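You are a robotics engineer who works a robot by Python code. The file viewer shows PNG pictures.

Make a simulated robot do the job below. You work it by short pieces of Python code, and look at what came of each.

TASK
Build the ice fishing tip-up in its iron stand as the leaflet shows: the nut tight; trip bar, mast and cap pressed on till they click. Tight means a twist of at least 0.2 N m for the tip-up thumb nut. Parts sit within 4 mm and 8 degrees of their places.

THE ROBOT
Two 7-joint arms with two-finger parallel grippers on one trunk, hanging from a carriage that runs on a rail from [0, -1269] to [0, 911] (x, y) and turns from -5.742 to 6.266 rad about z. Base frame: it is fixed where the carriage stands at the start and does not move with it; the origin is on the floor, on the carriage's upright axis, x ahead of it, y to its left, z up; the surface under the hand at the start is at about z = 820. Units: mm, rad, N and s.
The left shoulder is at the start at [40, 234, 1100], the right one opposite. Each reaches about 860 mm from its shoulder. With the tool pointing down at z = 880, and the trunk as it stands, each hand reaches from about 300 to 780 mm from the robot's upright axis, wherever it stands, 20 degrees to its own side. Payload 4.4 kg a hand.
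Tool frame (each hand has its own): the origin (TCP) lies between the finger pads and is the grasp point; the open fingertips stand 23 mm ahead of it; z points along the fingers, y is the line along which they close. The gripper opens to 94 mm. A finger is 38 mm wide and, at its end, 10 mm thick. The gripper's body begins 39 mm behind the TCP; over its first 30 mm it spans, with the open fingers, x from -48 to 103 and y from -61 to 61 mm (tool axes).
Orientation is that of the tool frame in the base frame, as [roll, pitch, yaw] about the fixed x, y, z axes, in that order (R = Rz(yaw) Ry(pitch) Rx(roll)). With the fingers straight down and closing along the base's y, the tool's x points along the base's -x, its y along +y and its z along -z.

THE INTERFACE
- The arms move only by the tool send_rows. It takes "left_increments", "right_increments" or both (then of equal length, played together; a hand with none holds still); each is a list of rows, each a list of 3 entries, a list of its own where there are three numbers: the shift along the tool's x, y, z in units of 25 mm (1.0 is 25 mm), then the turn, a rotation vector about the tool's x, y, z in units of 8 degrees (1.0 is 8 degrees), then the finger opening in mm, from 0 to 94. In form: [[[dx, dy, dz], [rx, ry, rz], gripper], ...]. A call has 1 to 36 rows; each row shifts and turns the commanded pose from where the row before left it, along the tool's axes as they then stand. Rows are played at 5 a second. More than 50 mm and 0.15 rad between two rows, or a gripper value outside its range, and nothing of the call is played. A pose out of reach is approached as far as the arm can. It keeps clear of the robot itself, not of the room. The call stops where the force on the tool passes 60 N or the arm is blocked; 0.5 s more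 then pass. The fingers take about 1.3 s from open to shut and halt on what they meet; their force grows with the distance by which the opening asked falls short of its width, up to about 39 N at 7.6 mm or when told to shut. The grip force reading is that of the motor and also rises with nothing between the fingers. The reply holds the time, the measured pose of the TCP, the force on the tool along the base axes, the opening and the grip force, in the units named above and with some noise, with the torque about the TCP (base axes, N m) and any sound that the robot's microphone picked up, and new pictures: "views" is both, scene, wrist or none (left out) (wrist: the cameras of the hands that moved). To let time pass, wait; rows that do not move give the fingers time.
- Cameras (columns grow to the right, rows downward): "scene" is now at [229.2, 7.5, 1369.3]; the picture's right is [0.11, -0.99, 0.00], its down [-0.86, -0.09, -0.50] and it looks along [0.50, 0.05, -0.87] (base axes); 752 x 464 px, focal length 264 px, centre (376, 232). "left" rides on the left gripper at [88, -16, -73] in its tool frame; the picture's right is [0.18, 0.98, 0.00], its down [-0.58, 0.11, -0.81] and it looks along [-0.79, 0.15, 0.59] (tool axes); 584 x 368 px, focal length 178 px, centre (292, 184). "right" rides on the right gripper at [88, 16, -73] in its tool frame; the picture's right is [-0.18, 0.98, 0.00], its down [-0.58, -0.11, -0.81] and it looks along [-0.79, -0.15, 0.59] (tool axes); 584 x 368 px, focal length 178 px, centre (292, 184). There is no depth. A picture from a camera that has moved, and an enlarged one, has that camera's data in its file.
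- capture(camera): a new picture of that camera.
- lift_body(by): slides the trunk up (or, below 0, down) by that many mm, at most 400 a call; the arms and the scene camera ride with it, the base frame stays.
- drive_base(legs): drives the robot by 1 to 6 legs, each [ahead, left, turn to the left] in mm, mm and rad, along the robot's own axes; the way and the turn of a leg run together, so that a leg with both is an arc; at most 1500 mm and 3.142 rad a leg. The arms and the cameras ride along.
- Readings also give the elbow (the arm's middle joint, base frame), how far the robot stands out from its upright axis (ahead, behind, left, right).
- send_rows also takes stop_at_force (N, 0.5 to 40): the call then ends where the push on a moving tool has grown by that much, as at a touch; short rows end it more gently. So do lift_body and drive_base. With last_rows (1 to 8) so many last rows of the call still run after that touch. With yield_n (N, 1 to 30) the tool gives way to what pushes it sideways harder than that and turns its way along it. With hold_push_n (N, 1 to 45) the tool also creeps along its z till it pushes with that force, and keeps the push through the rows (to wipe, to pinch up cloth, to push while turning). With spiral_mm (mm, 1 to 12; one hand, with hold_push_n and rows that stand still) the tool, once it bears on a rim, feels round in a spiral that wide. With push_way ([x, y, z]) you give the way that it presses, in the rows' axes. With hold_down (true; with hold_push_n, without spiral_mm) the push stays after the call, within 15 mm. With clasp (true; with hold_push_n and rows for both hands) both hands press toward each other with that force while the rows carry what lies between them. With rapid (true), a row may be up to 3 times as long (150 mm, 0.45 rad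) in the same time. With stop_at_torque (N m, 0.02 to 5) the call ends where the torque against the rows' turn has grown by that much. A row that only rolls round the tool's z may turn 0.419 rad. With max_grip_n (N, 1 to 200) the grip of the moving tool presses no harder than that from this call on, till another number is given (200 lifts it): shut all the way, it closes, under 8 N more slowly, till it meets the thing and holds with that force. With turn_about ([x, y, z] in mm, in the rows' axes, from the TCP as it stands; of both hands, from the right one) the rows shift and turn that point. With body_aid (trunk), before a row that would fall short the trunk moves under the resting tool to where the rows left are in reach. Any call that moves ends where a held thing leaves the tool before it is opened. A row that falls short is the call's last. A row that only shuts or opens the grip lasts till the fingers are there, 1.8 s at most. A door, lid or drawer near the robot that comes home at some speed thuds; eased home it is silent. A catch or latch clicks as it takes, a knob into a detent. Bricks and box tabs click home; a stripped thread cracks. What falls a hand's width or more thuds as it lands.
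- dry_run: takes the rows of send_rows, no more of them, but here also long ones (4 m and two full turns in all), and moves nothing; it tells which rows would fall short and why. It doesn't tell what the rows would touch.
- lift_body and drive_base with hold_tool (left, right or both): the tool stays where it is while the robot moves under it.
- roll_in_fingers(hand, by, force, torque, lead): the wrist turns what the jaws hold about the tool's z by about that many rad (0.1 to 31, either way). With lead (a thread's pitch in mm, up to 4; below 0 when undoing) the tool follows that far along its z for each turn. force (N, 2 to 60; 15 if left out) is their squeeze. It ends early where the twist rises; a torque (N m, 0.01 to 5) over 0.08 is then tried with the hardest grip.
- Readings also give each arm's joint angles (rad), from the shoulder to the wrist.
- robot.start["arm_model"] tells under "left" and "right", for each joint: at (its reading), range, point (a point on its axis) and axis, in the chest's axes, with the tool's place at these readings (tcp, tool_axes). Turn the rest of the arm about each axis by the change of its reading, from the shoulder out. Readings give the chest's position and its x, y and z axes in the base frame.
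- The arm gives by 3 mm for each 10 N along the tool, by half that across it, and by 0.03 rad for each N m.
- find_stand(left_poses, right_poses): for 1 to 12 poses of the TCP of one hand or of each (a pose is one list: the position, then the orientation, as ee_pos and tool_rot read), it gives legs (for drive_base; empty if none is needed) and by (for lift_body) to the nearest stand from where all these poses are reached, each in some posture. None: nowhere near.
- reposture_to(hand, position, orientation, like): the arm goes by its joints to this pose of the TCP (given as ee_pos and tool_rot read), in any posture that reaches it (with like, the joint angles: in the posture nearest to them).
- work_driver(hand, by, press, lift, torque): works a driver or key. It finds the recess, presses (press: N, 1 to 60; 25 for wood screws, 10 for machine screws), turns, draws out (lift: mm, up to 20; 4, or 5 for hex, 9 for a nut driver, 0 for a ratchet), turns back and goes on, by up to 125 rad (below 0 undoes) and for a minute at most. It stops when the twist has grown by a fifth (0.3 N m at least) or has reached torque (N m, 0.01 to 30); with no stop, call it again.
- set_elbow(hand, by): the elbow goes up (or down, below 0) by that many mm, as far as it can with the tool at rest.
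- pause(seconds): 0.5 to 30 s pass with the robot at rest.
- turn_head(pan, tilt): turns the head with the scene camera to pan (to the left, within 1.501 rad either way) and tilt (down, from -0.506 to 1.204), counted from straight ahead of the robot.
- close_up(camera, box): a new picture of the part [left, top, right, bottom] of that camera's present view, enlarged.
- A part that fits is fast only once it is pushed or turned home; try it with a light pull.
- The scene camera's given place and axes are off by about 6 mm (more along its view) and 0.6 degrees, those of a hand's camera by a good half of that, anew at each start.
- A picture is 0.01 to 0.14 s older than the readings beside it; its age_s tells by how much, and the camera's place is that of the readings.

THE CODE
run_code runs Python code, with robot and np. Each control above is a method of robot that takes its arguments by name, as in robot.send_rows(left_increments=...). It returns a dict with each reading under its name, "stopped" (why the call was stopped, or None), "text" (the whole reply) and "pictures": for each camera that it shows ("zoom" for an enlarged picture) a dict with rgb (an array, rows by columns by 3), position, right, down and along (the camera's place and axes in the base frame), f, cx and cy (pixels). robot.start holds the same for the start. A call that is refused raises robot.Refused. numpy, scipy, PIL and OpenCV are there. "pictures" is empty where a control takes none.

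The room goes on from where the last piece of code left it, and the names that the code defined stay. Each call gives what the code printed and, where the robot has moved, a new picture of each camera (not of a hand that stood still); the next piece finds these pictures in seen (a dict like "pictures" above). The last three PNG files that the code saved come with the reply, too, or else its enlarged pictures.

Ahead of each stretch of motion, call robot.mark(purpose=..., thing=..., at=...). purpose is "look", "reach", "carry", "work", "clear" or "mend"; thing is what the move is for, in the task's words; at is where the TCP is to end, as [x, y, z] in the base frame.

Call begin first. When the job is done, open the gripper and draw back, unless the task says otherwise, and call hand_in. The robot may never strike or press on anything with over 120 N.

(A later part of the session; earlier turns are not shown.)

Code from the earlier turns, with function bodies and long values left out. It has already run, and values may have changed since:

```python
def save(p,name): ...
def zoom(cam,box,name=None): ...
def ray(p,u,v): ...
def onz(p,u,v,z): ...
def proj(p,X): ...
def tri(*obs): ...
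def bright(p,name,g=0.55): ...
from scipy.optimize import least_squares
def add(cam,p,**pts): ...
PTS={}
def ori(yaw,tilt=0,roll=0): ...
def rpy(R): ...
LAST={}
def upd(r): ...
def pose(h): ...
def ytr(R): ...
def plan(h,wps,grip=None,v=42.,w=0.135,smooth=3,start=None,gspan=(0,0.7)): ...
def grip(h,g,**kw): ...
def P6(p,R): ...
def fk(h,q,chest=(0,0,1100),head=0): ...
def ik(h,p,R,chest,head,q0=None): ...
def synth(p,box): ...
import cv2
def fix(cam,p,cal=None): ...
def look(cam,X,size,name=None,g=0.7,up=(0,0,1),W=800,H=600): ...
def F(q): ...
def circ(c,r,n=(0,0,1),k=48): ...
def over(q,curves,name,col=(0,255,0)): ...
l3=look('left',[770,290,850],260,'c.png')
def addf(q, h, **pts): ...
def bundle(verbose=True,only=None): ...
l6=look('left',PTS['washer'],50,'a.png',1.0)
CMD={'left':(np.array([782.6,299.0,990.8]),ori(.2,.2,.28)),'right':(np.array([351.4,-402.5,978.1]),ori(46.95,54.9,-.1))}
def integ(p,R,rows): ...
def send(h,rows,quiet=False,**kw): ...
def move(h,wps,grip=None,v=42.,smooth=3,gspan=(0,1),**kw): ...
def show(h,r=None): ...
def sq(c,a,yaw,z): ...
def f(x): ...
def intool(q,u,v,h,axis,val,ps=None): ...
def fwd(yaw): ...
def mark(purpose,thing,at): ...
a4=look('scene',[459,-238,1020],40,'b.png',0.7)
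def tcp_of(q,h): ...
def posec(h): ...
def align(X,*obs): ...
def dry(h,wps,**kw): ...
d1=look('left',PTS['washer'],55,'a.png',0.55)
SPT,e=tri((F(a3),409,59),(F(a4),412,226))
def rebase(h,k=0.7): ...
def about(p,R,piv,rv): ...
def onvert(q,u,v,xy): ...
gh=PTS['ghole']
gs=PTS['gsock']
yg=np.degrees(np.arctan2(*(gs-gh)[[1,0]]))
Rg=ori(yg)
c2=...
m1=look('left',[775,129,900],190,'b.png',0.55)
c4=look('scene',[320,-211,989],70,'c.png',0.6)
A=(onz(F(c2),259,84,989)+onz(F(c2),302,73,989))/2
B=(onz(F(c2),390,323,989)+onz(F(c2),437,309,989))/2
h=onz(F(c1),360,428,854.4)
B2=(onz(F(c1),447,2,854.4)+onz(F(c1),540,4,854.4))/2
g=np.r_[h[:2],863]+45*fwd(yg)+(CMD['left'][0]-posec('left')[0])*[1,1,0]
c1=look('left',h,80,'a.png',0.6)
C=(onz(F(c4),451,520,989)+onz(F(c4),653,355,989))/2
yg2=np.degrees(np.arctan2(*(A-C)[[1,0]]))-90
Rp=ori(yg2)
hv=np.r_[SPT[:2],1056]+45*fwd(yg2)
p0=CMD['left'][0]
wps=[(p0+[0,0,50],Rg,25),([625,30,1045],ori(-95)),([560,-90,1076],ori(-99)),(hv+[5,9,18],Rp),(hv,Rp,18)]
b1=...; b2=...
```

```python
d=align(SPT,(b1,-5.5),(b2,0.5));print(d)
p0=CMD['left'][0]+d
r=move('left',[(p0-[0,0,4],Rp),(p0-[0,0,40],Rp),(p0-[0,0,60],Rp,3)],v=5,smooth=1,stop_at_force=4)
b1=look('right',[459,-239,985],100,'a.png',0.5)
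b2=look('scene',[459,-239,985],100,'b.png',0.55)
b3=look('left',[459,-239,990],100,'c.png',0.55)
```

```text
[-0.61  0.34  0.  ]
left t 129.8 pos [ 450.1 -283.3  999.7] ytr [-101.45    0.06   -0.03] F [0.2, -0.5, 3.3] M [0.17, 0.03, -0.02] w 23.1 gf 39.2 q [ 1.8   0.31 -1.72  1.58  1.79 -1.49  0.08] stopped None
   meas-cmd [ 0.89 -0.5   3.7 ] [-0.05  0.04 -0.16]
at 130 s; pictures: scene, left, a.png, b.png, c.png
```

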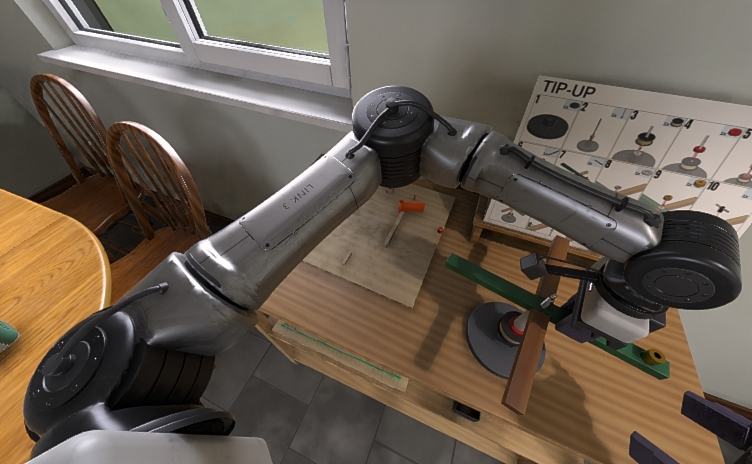

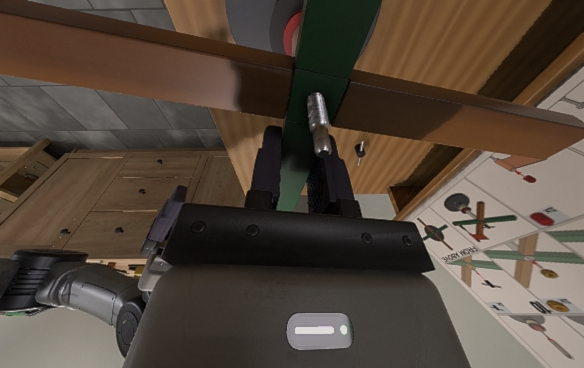

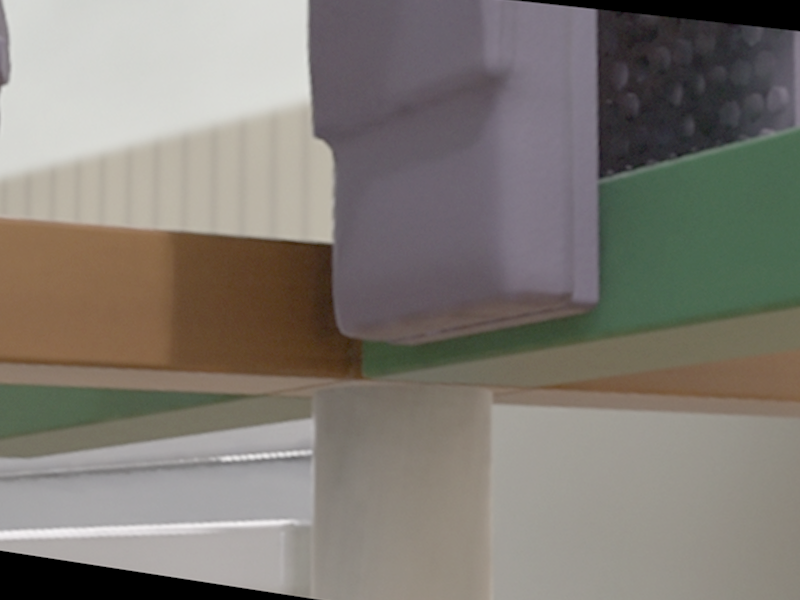

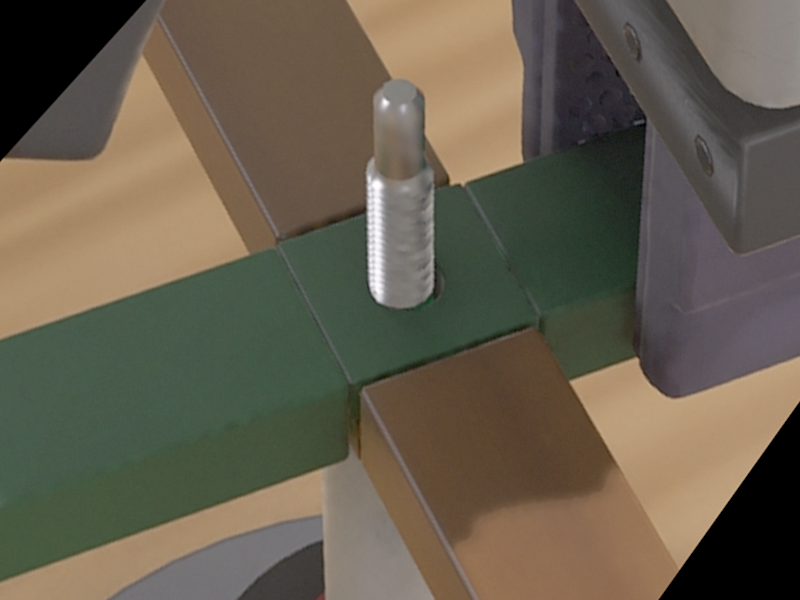

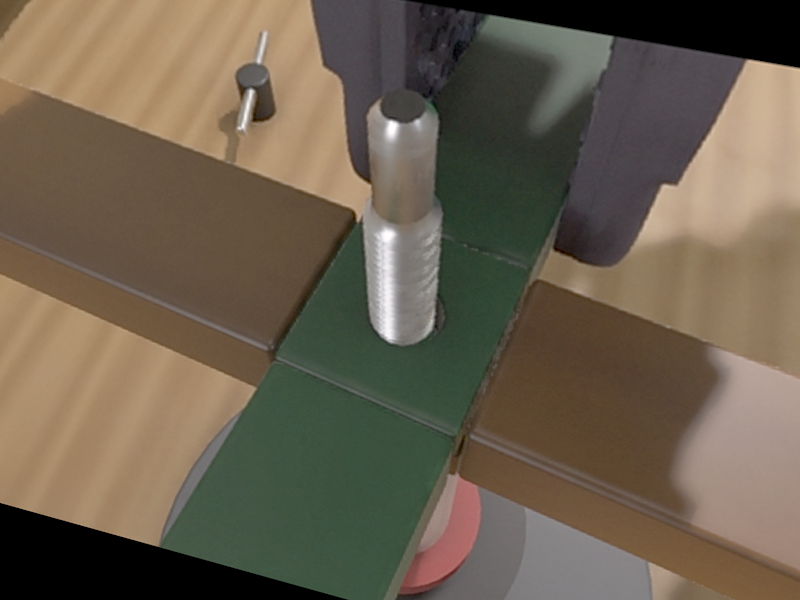

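```python
def outline(q,thr,seed):
    gimg=q['rgb'].astype(float).mean(2);m=(gimg>thr).astype(np.uint8)
    n,lab=cv2.connectedComponents(m);m=(lab==lab[seed[1],seed[0]]).astype(np.uint8)
    c=max(cv2.findContours(m,cv2.RETR_EXTERNAL,cv2.CHAIN_APPROX_NONE)[0],key=len)[:,0]+.5
    return c[::max(1,len(c)//40)]
o6=outline(l6,125,(250,330));o3=outline(l3,200,(137,400))
od=np.array([(177,321),(521,271),(350,311),(350,275),(250,321),(450,293)])
def nrm(a,b): n=np.array([a,b,1.]);return n/np.linalg.norm(n)
def f(x):
    out=[]
    for i,(q,o) in enumerate(((l6,o6),(l3,o3),(d1,od))):
        c=x[:3]+x[6+3*i:9+3*i];uv=proj(F(q),circ(c,x[5],nrm(x[3],x[4]),k=1440))
        s=np.linalg.norm(c-q['position'])/q['f']
        out+=list(np.min(np.linalg.norm(uv[None]-o[:,None],axis=2),axis=1)*s/0.1*(2 if i==2 else 1))
    return np.r_[out,x[6:]/0.8]
x0=np.r_[PTS['washer'],0,0.4,12,np.zeros(9)]
for i,(q,uv) in enumerate(((l6,(374,301)),(l3,(154,398)),(d1,(349,293)))):
    o,dd=ray(F(q),*uv);x0[6+3*i:9+3*i]=o+dd*((PTS['washer']-o)@dd)-PTS['washer']
s=least_squares(f,x0,diff_step=1e-5);n=nrm(*s.x[3:5]);print(s.x,n,np.degrees(np.arccos(n[2])),np.degrees(np.arctan2(n[1],n[0])),s.cost)
WC=s.x[:3];WN=n
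over(l6,[circ(WC+s.x[6:9],s.x[5],n)],'a.png');over(d1,[circ(WC+s.x[12:15],s.x[5],n),circ(WC+s.x[12:15]-2.2*n,s.x[5],n)],'b.png')
```

```text
[733.17 370.44 825.65   0.01   0.42  11.91   0.35  -0.04   1.03   2.07   0.19  -0.92  -0.87  -0.57   0.48] [0.01 0.38 0.92] 22.631549691673545 88.39741002510135 35.48334027517439
at 130 s; pictures: a.png, b.png
```

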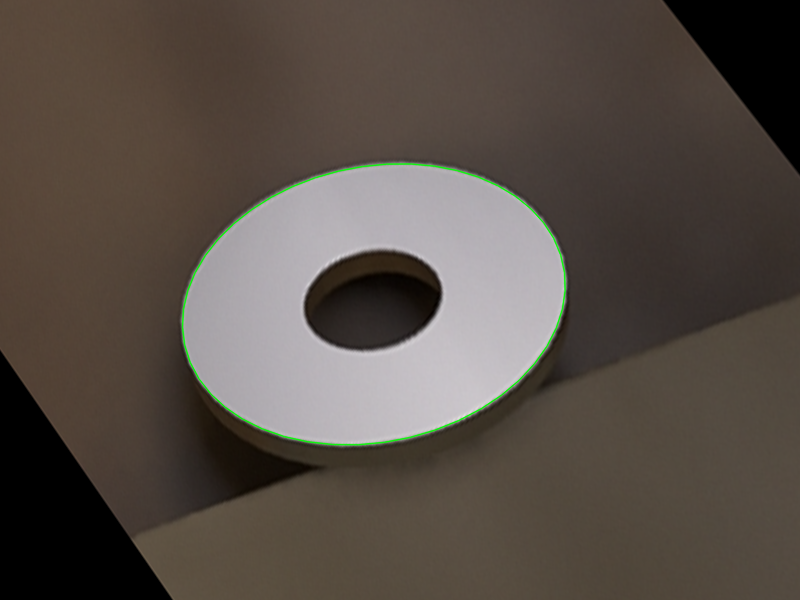

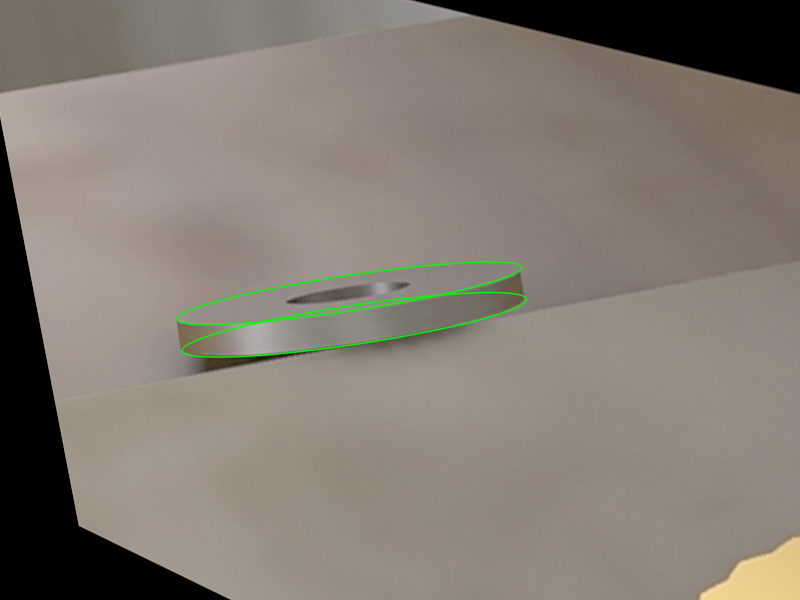

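```python
yw=-91.6;Rw=ori(yw,40);wm=WC-1.15*WN
g=np.r_[wm[:2],850.5]-1.7*fwd(yw);pre=g+[0,0,20]
p0=CMD['left'][0]
wps=[(p0+[0,0,75],Rp,25),([570,-60,1075],ori(-98,8)),([690,280,1010],ori(-93,34)),(pre+[0,3,35],Rw),(pre,Rw,25)]
if dry('left',wps+[(g,Rw)]):
    mark('clear','green rail',wps[0][0])
    send('left',[[[0,0,-0.06],[0,0,0],0.],[[0,0,0],[0,0,0],42.]],quiet=True)
    mark('reach','washer',g);r=move('left',wps,smooth=2)
    c1=look('left',wm+[0,0,5],80,'a.png',0.6)
    c2=look('scene',wm+[0,0,15],130,'b.png',0.6)
    c3=look('right',[459,-239,990],110,'c.png',0.55)
```

```text
27 rows: every row is in reach
left t 136.3 pos [732.4 370.3 871.1] ytr [-91.65  39.94  -0.09] F [-0.4, 0.3, 0.0] M [-0.01, -0.01, 0.02] w 42.3 gf 0.0 q [ 1.4   1.49 -1.77  0.92  2.51 -1.36 -1.79] stopped None
   meas-cmd [-0.81 -1.4   0.6 ] [ 0.07  0.07 -0.11]
at 136 s; pictures: scene, left, a.png, b.png, c.png
```

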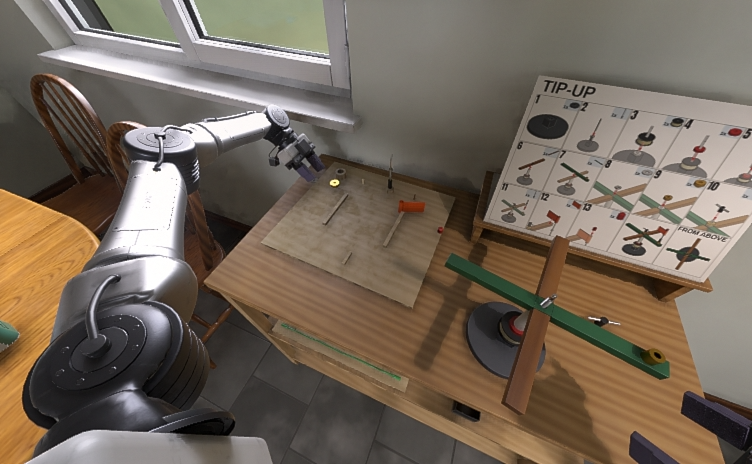

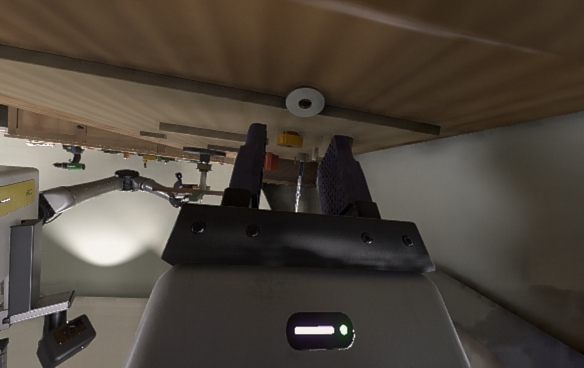

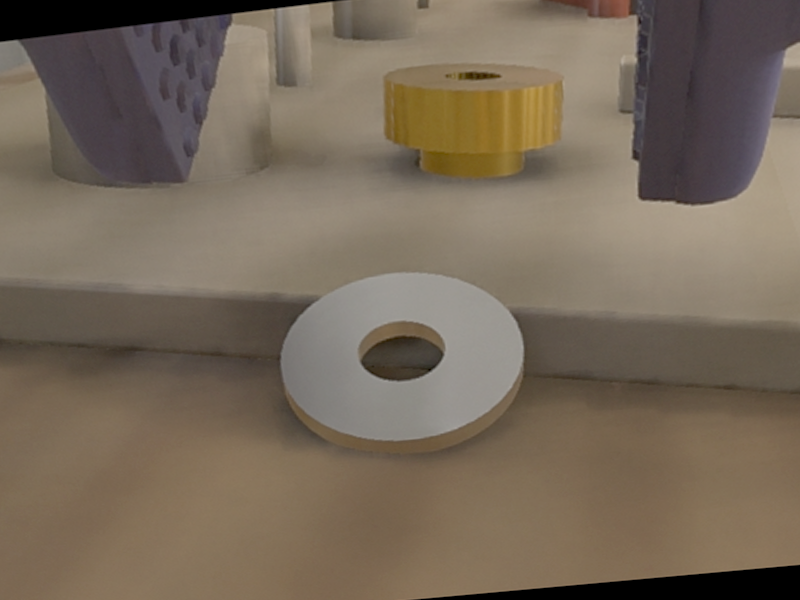

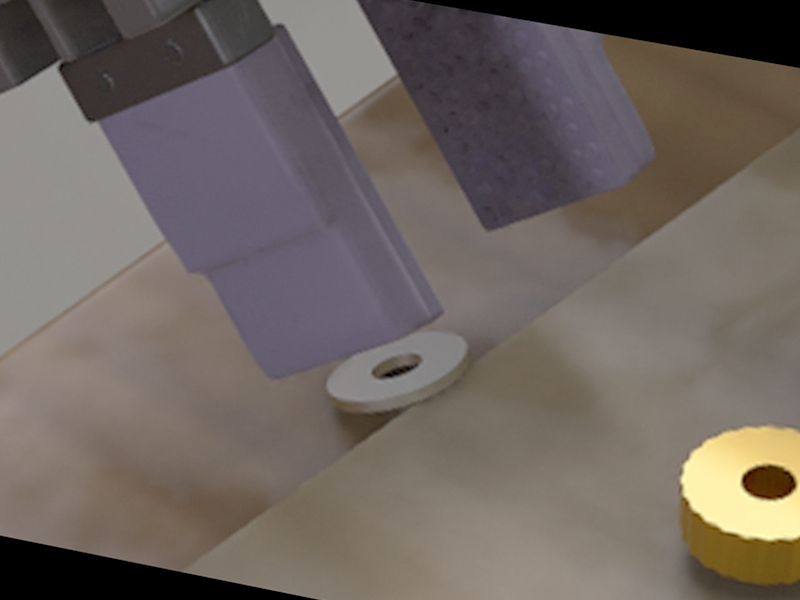

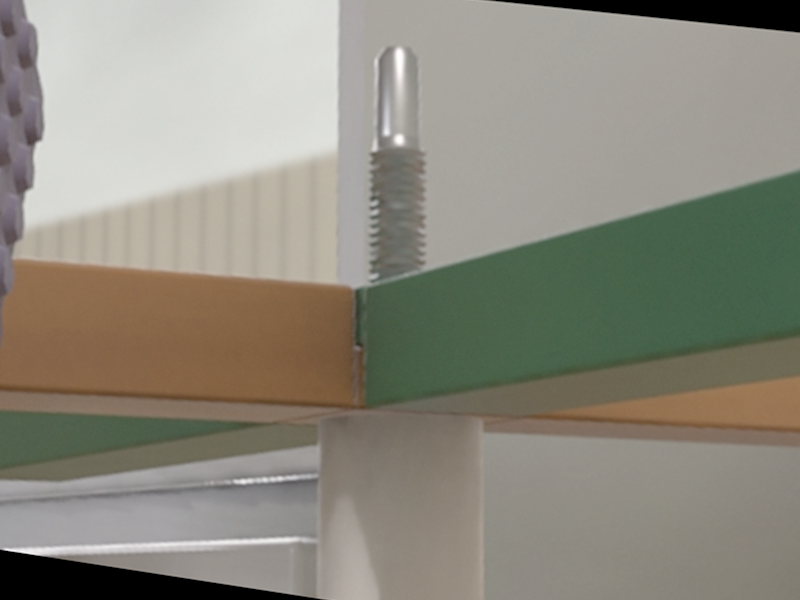

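```python
wc=tri((F(c1),402,351),(F(c2),397,366));fc=tri((F(c1),188,181),(F(c2),489,230));nt=tri((F(c1),474,76),(F(c2),769,482));print(wc,fc,nt)
add('left',c1,washer=(402,351),nut=(474,76));add('scene',c2,washer=(397,366),nut=(769,482))
p,R=pose('left');mid=fc[0]-R[:,1]*(42.3/2+1.1);print('corner mid',mid,'by pose',p+R@[18.4,0,22.6])
dd=(wc[0]-1.15*WN)-mid;print('washer mid - corner',dd,'fwd',dd@fwd(yw))
```

```text
(array([733.17, 371.02, 824.84]), array([0.46, 0.46])) (array([754.89, 369.05, 841.13]), array([0.37, 0.37])) (array([732.23, 295.31, 841.23]), array([0.37, 0.37]))
corner mid [732.65 369.71 841.16] by pose [732.35 369.9  841.96]
washer mid - corner [  0.51   0.86 -17.38] fwd -0.8764726927865883
at 136 s; pictures: none, as the robot has not moved
```

```python
g=CMD['left'][0]+[0.5,2.2,-21.8]
mark('reach','washer',g)
r=move('left',[(g+[0,0,12],Rw),(g,Rw)],v=5,smooth=1,stop_at_force=3)
r=grip('left',0,max_grip_n=10)
c1=look('left',wm+[0,0,5],70,'a.png',0.6)
```

```text
left t 137.8 pos [732.5 374.4 848. ] ytr [-91.65  39.94  -0.09] F [-0.3, 0.3, -0.5] M [-0.02, 0.0, 0.0] w 42.3 gf 0.1 q [ 1.33  1.46 -1.78  0.87  2.57 -1.35 -1.85] stopped None
   meas-cmd [-1.21  0.5  -0.7 ] [ 0.07  0.07 -0.11]
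left t 139.8 pos [732.6 374.4 848. ] ytr [-91.65  39.94  -0.09] F [0.9, 0.1, 0.1] M [0.0, -0.02, 0.04] w 22.2 gf 9.1 q [ 1.33  1.46 -1.78  0.87  2.57 -1.35 -1.85] stopped None
  > left_mean force: [-0.11, -0.06, -0.09]
  > right_mean force: [-0.05, -0.11, -0.01]
   meas-cmd [-1.11  0.5  -0.7 ] [ 0.07  0.07 -0.11]
at 140 s; pictures: scene, left, a.png
```

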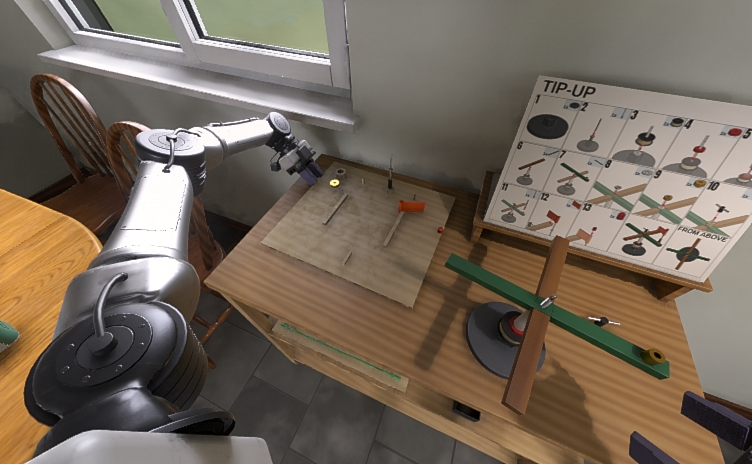

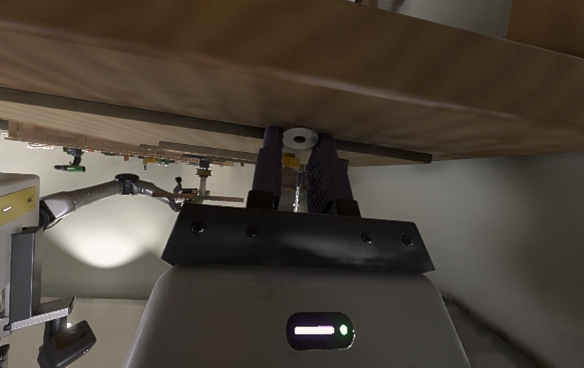

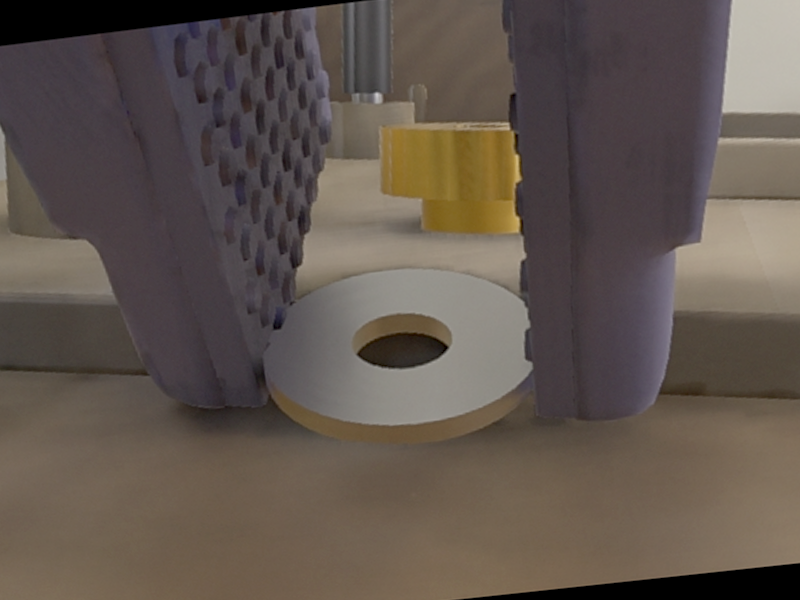

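```python
wt=np.array([13.6,0,20.1]);Rp=ori(-40,17.4);hv=SPT+[0,0,9]-Rp@wt
p0=CMD['left'][0]
wps=[(p0+[0,2,25],Rw,14),([690,300,990],ori(-85,34)),([580,-30,1075],ori(-58,20)),(hv+[8,20,18],Rp),(hv,Rp,18)]
if dry('left',wps+[(hv-[0,0,42],Rp)]):
    mark('carry','washer',hv-[0,0,40]);r=move('left',wps,smooth=2)
    b1=look('right',SPT+[0,0,5],50,'a.png',0.5)
    b2=look('left',SPT+[0,0,5],55,'b.png',0.55)
```

```text
25 rows: every row is in reach
left t 144.8 pos [ 463.4 -244.7 1060.7] ytr [-40.08  17.36  -0.09] F [-0.1, 0.1, -1.1] M [-0.02, 0.03, 0.01] w 22.1 gf 9.6 q [ 1.77  0.47 -1.5   1.83  1.5  -1.59  1.26] stopped None
   meas-cmd [-0.56 -1.21  3.25] [-0.04  0.09 -0.11]
at 145 s; pictures: scene, left, a.png, b.png
```

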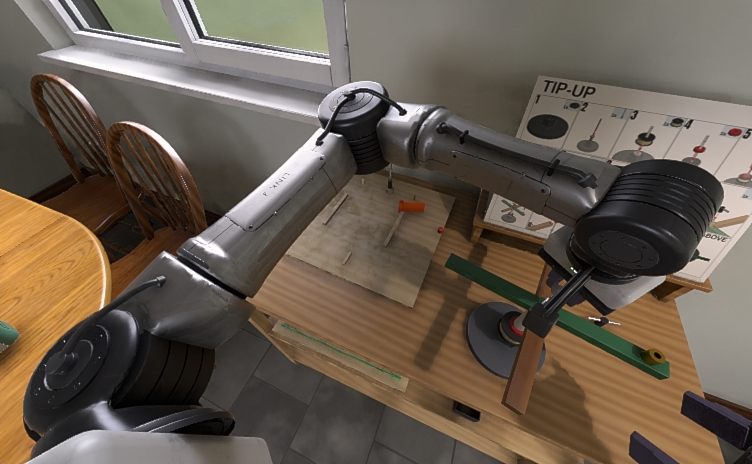

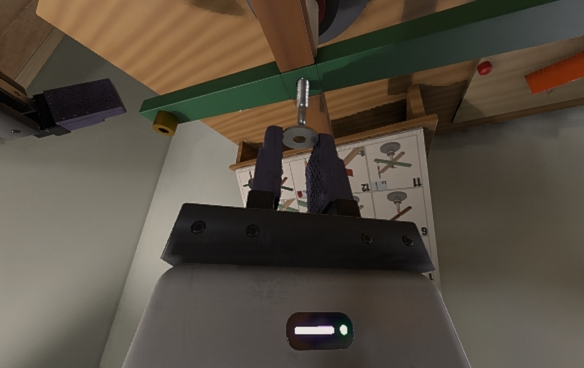

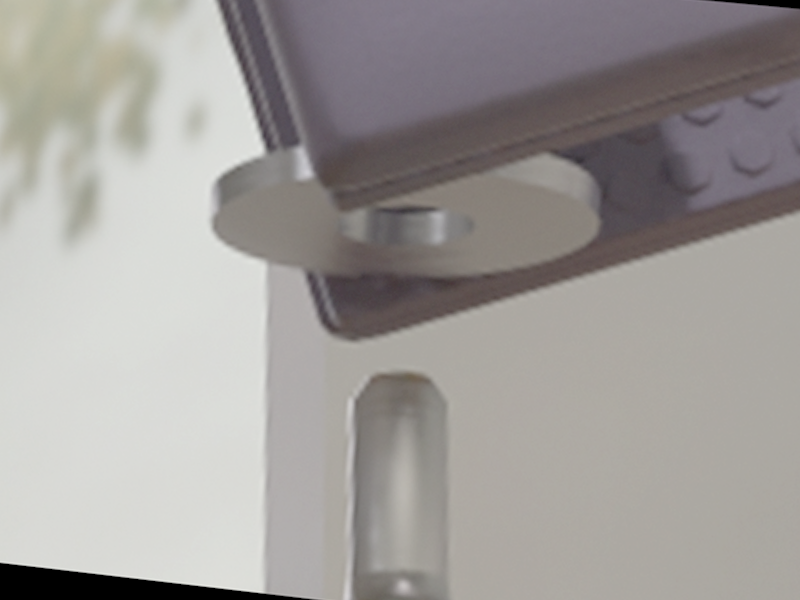

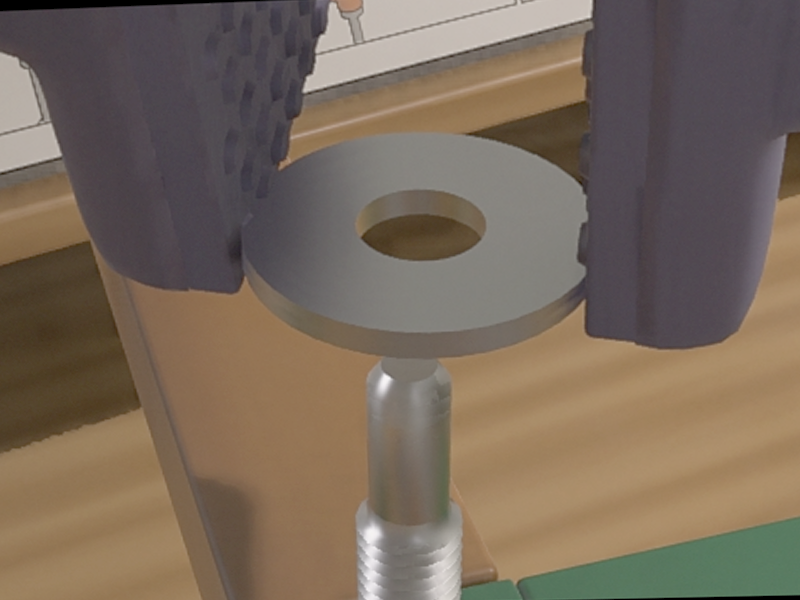

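```python
d=align(SPT,(b1,-6.5),(b2,-11.5));print(d)
p0=CMD['left'][0]+d
r=move('left',[(p0-[0,0,4],Rp),(p0-[0,0,41.5],Rp)],v=4,smooth=1,stop_at_force=3)
b1=look('right',[459,-239,1000],70,'a.png',0.5)
b3=look('left',[459,-239,998],70,'c.png',0.55)
```

```text
[0.18 0.83 0.  ]
left t 147.6 pos [ 465.1 -243.  1018.4] ytr [-40.26  17.36  -0.15] F [-0.3, -0.4, -0.3] M [0.01, 0.02, 0.02] w 22.1 gf 9.6 q [ 1.7   0.48 -1.53  1.86  1.43 -1.54  1.28] stopped None
   meas-cmd [ 0.96 -0.33  2.45] [-0.08  0.12 -0.3 ]
at 148 s; pictures: scene, left, a.png, c.png
```

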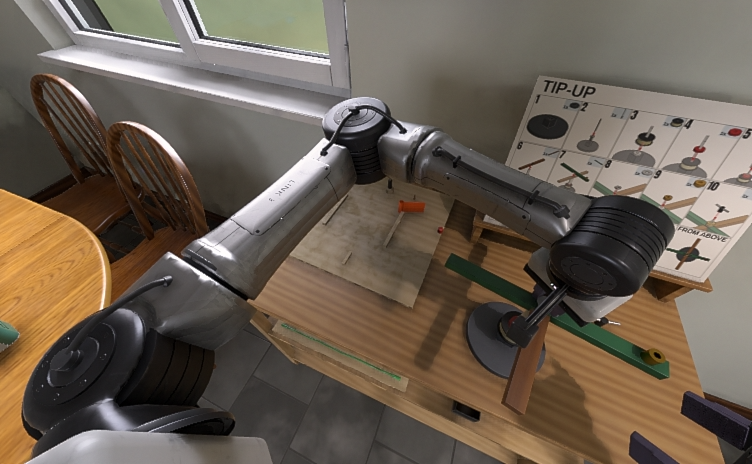

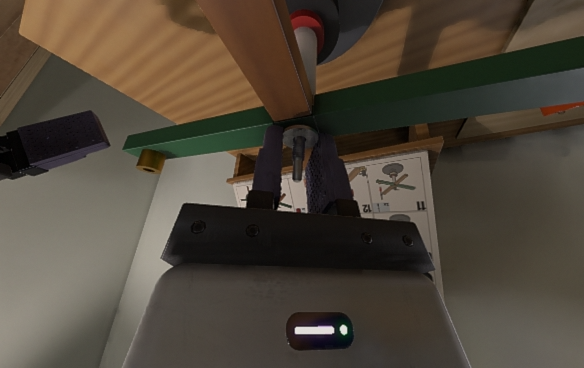

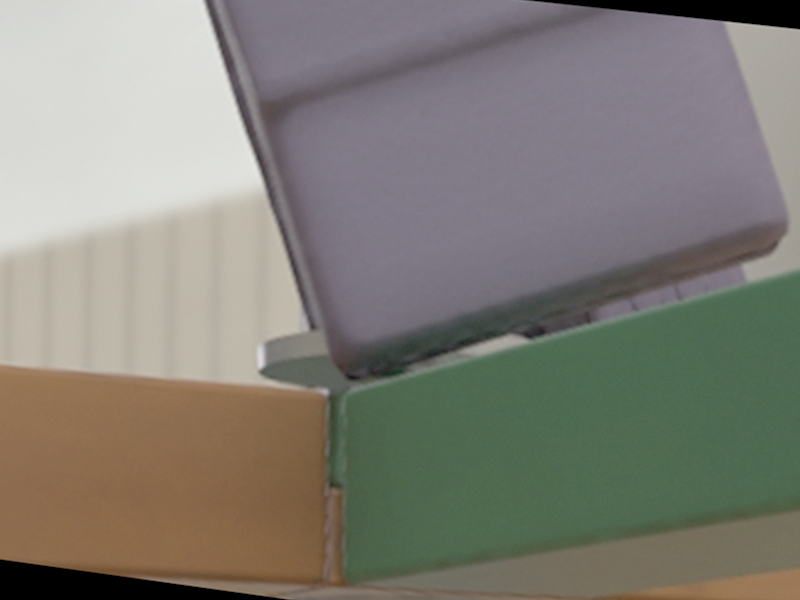

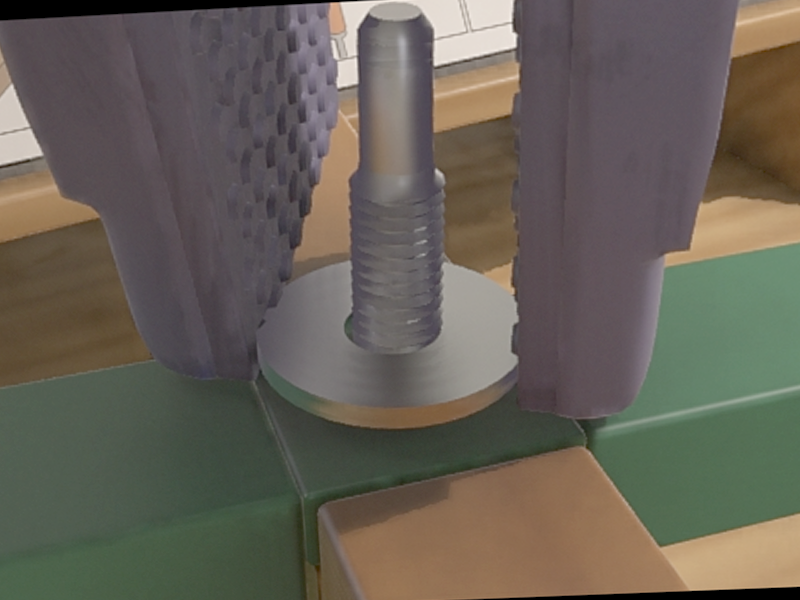

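```python
bundle(False);nt=PTS['nut'];print(nt)
SPT,e=tri((F(c3),398,47),(F(a4),412,226));print(SPT,e)
Rn=ori(-8);g=np.r_[nt[:2],855];pre=g+[0,0,25]
rebase('left',0.5);p0=CMD['left'][0]
wps=[(p0+[0,0,55],Rp,25),([580,-30,1065],ori(-28,10)),([705,270,960],Rn),(pre,Rn,30)]
if dry('left',wps+[(g,Rn)]):
    mark('clear','washer',wps[0][0]);grip('left',46,quiet=True)
    mark('reach','thumb nut',g);r=move('left',wps,smooth=2)
    c1=look('left',nt+[0,0,5],90,'a.png',0.7)
    c2=look('scene',nt+[0,0,15],130,'b.png',0.6)
    c4=look('scene',[459,-239,1000],70,'c.png',0.55)
```

```text
[732.36 295.98 841.48]
[ 458.74 -238.74 1025.72] [0.19 0.19]
23 rows: every row is in reach
left t 153.5 pos [730.6 297.7 881.2] ytr [-7.71 -0.   -0.09] F [-0.1, -0.1, 0.0] M [0.03, 0.0, 0.01] w 46.0 gf 0.1 q [ 1.42  1.45 -1.56  1.37  1.58 -1.42  0.39] stopped None
   meas-cmd [-1.76  1.72  1.2 ] [-0.09  0.01  0.29]
at 153 s; pictures: scene, left, a.png, b.png, c.png
```

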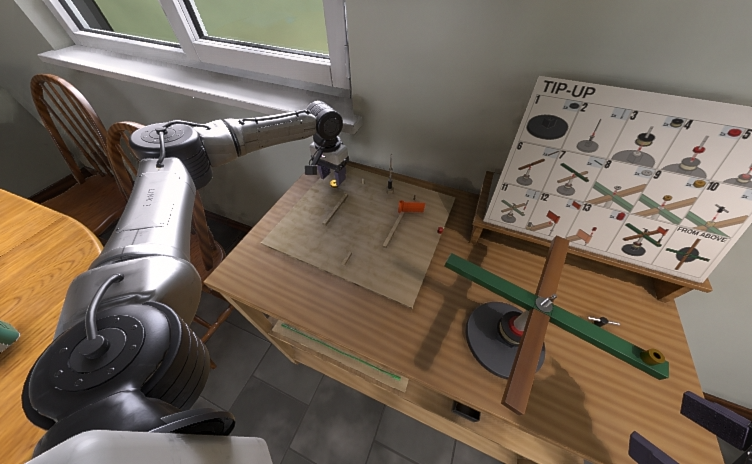

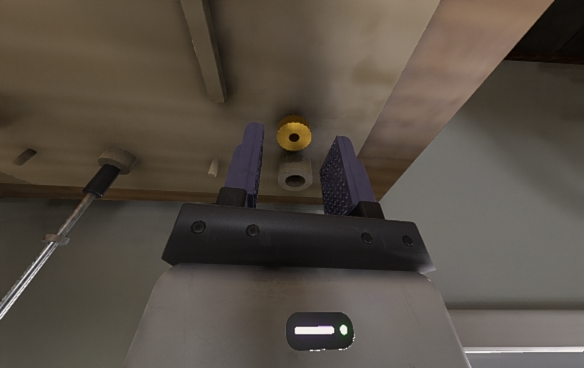

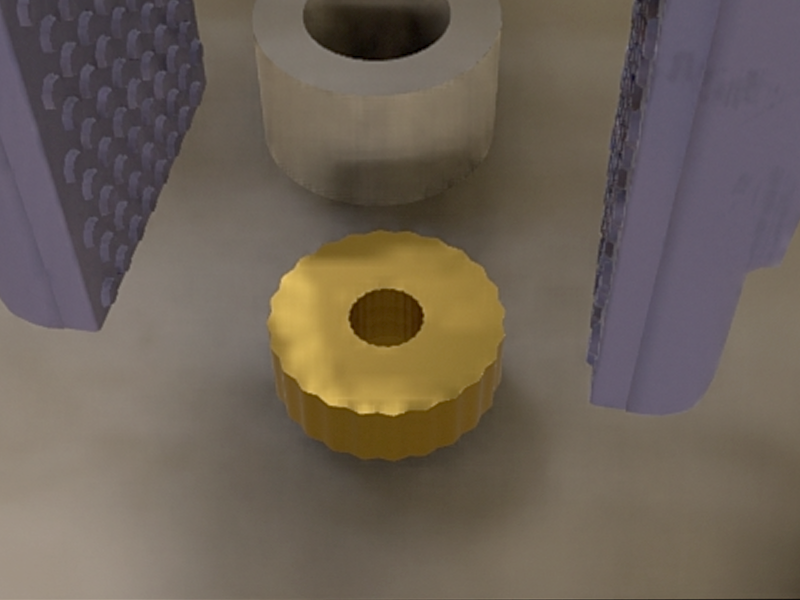

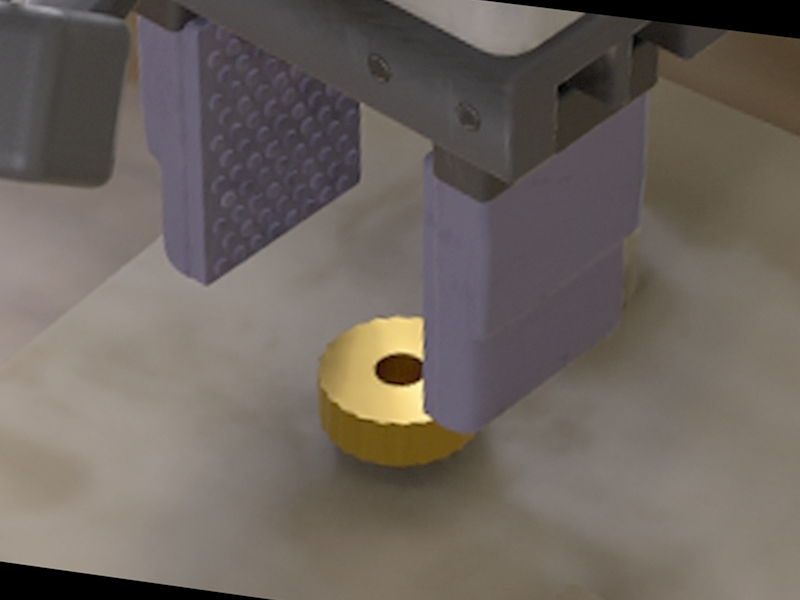

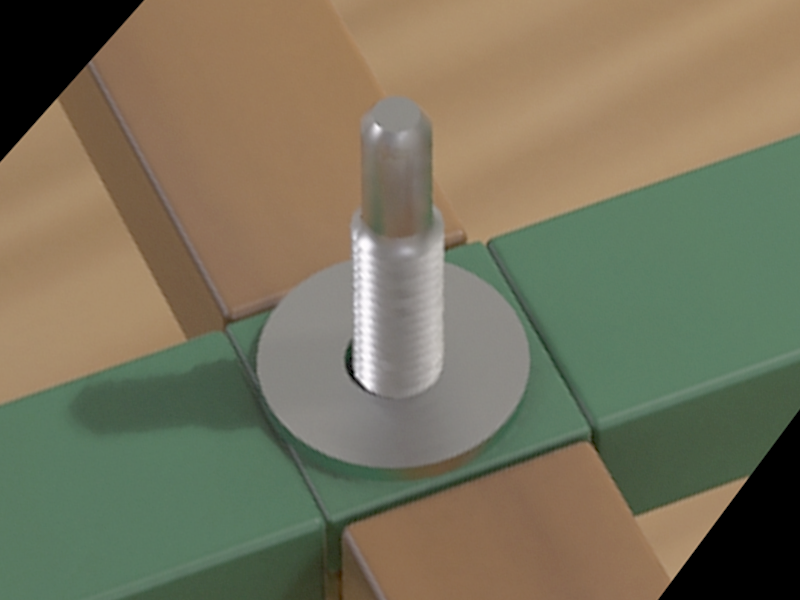

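```python
SPT,e=tri((F(c3),398,47),(F(c4),398,115));print(SPT,e)
nt2=tri((F(c1),386.5,317),(F(c2),400,369));k1=tri((F(c1),99,331),(F(c2),206,285));k2=tri((F(c1),205,90),(F(c2),360,183));k3=tri((F(c1),592,404),(F(c2),424,412))
print(nt2,k1,k2,k3)
mid=(k2[0]+k3[0])/2;p,R=pose('left');pc,Rc_=posec('left');print('tips mid',mid,p+R@[0,0,22.6],pc+Rc_@[0,0,22.6],'nut-mid',nt2[0]-mid)
```

```text
[ 458.59 -238.78 1025.61] [0.31 0.31]
(array([735.32, 297.8 , 839.23]), array([0.34, 0.34])) (array([720.27, 326.18, 854.05]), array([0.1, 0.1])) (array([756.58, 320.49, 854.78]), array([0.51, 0.51])) (array([711.26, 276.89, 856.95]), array([0.21, 0.21]))
tips mid [733.92 298.69 855.87] [730.6  297.66 858.6 ] [732.07 298.25 859.12] nut-mid [  1.4   -0.9  -16.64]
at 153 s; pictures: none, as the robot has not moved
```

```python
g=CMD['left'][0]+[0.9,-1.4,-25.3]
mark('reach','thumb nut',g)
r=move('left',[(g,Rn)],v=13,smooth=1.5)
r=grip('left',0,max_grip_n=20)
c1=look('left',nt,70,'c.png',0.7)
if 24<LAST['left_gripper_width']<29:
    rebase('left',0.6)
    Rp=ori(0);hv=SPT+[0,0,28+8];p0=CMD['left'][0]
    wps=[(p0+[0,0,30],Rn,18),([680,240,1000],Rn),([570,-30,1078],ori(-4)),(hv+[8,18,16],Rp),(hv,Rp,18)]
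    if dry('left',wps+[(hv-[0,0,42],Rp)]):
        mark('carry','thumb nut',hv-[0,0,25]);r=move('left',wps,smooth=2)
        b1=look('right',SPT+[0,0,10],70,'a.png',0.5)
        b2=look('left',SPT+[0,0,8],65,'b.png',0.6)
```

```text
left t 154.8 pos [731.6 294.8 854.7] ytr [-7.71  0.06  0.03] F [-0.1, -0.6, -0.7] M [0.02, 0.0, -0.01] w 46.0 gf 0.1 q [ 1.36  1.43 -1.58  1.35  1.59 -1.36  0.39] stopped None
   meas-cmd [-1.66  0.22 -0.  ] [ 0.03 -0.06  0.29]
left t 156.2 pos [731.6 294.7 854.7] ytr [-7.71  0.06 -0.09] F [0.3, -0.3, 0.4] M [0.0, 0.02, 0.0] w 25.8 gf 18.7 q [ 1.36  1.43 -1.58  1.35  1.59 -1.36  0.39] stopped None
  > left_mean force: [-0.18, -0.02, 0.07]
  > right_mean force: [-0.04, -0.1, -0.15]
   meas-cmd [-1.66  0.12 -0.  ] [-0.1  -0.04  0.29]
23 rows: every row is in reach
left t 160.9 pos [ 457.  -236.6 1062.9] ytr [-0.03  0.11 -0.15] F [-0.5, 0.1, -0.4] M [0.0, -0.01, 0.01] w 25.8 gf 18.3 q [ 1.76  0.43 -1.48  1.67  1.76 -1.72  1.87] stopped None
   meas-cmd [-1.59  2.18  1.29] [-0.15 -0.11 -0.03]
at 161 s; pictures: scene, left, c.png, a.png, b.png
```

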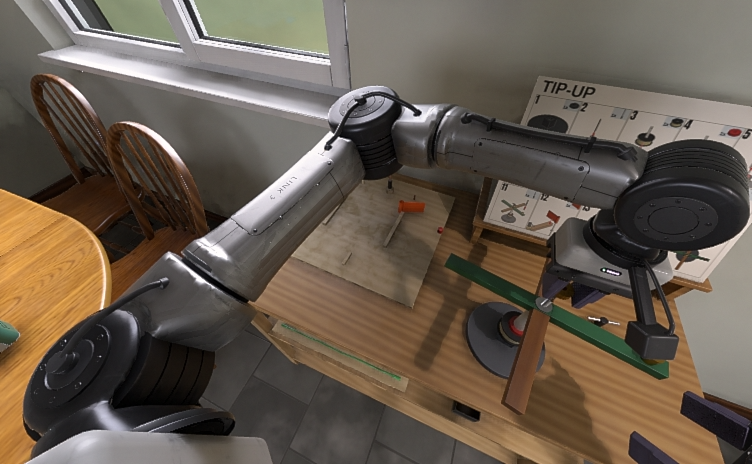

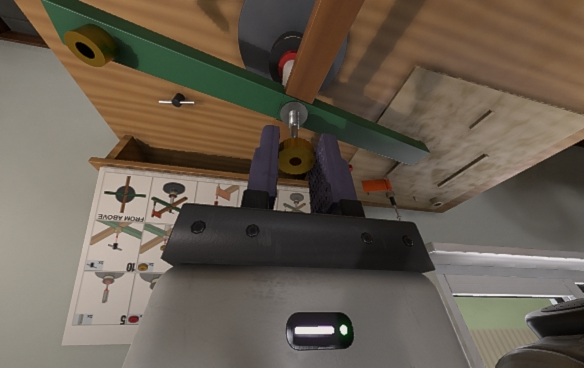

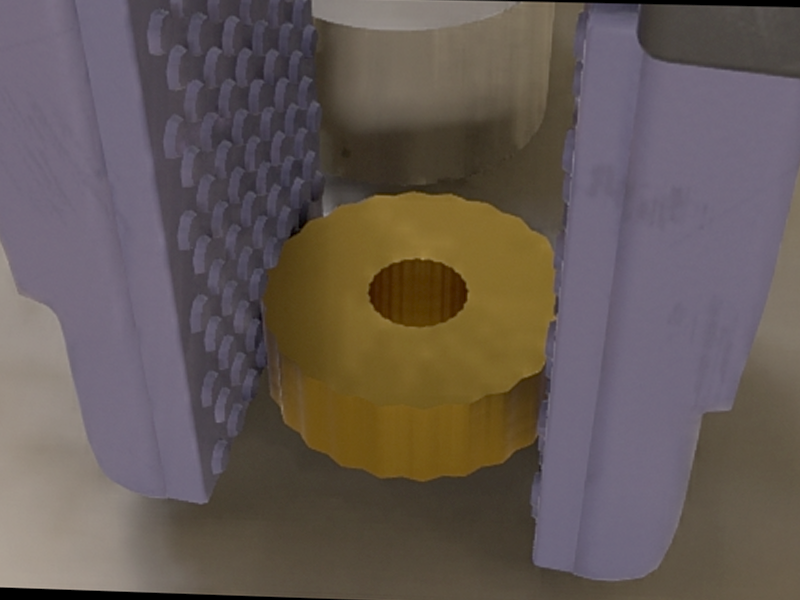

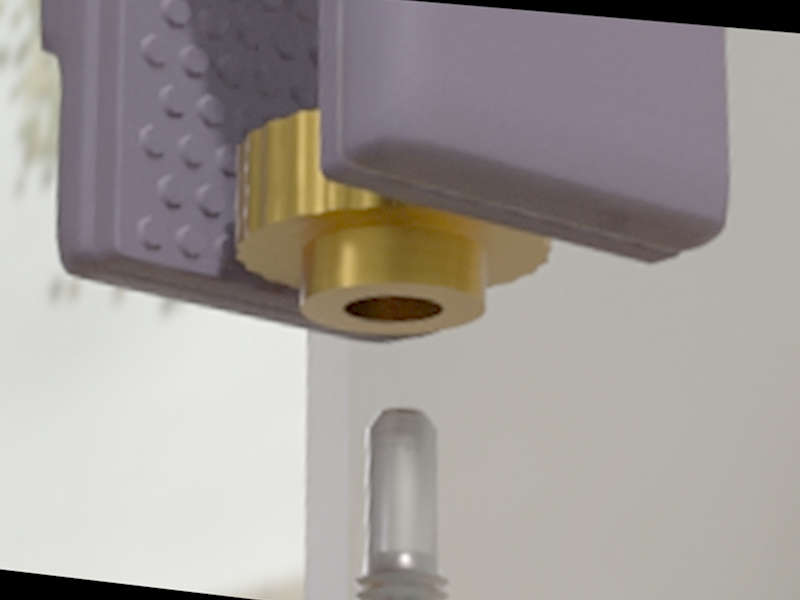

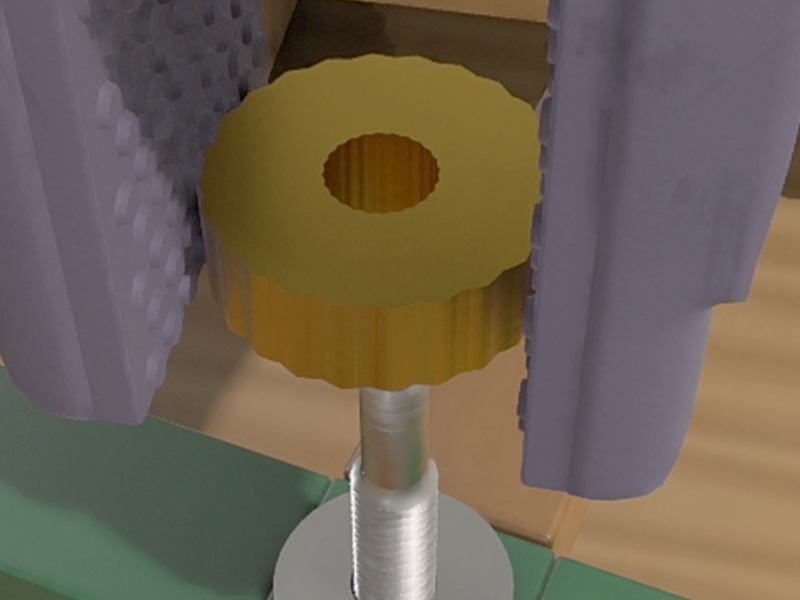

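```python
d=align(SPT,(b1,10.5),(b2,12.5));print(d)
p0=CMD['left'][0]+d;NUTXY=p0[:2].copy()
r=move('left',[(p0-[0,0,4],Rp),(p0-[0,0,19],Rp),(p0-[0,0,44],Rp,2)],v=4,smooth=1,stop_at_force=3)
print(p0,posec('left')[0],LAST['text'].split('\n')[-3:])
b1=look('right',[459,-239,1010],70,'a.png',0.5)
b3=look('left',[459,-239,1012],70,'c.png',0.55)
```

```text
[ 0.32 -1.01  0.  ]
left t 164.8 pos [ 458.4 -238.4 1024.9] ytr [-0.03  0.11 -0.03] F [-0.3, 0.4, 0.1] M [0.03, 0.04, 0.01] w 25.8 gf 18.5 q [ 1.7   0.43 -1.51  1.7   1.7  -1.67  1.88] stopped stopped in row 17 (left hand): the force on the tool changed by as much as was asked; the commanded pose now lies on the row's line, as far along as the tool got
  > stopped in row 17 (left hand): the force on the tool changed by as much as was asked; the commanded pose now lies on the row's line, as far along as the tool got
   meas-cmd [0. 0. 0.] [0. 0. 0.]
[ 458.92 -239.79 1061.61] [ 459.41 -238.44 1023.94] ['chest axes: [[0.8249, -0.5653, 0.0], [0.5653, 0.8249, 0.0], [0.0, 0.0, 1.0]]', 'head pan, tilt: [1.002, 0.902]', "stopped in row 17 (left hand): the force on the tool changed by as much as was asked; the commanded pose now lies on the row's line, as far along as the tool got"]
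at 165 s; pictures: scene, left, a.png, c.png
```

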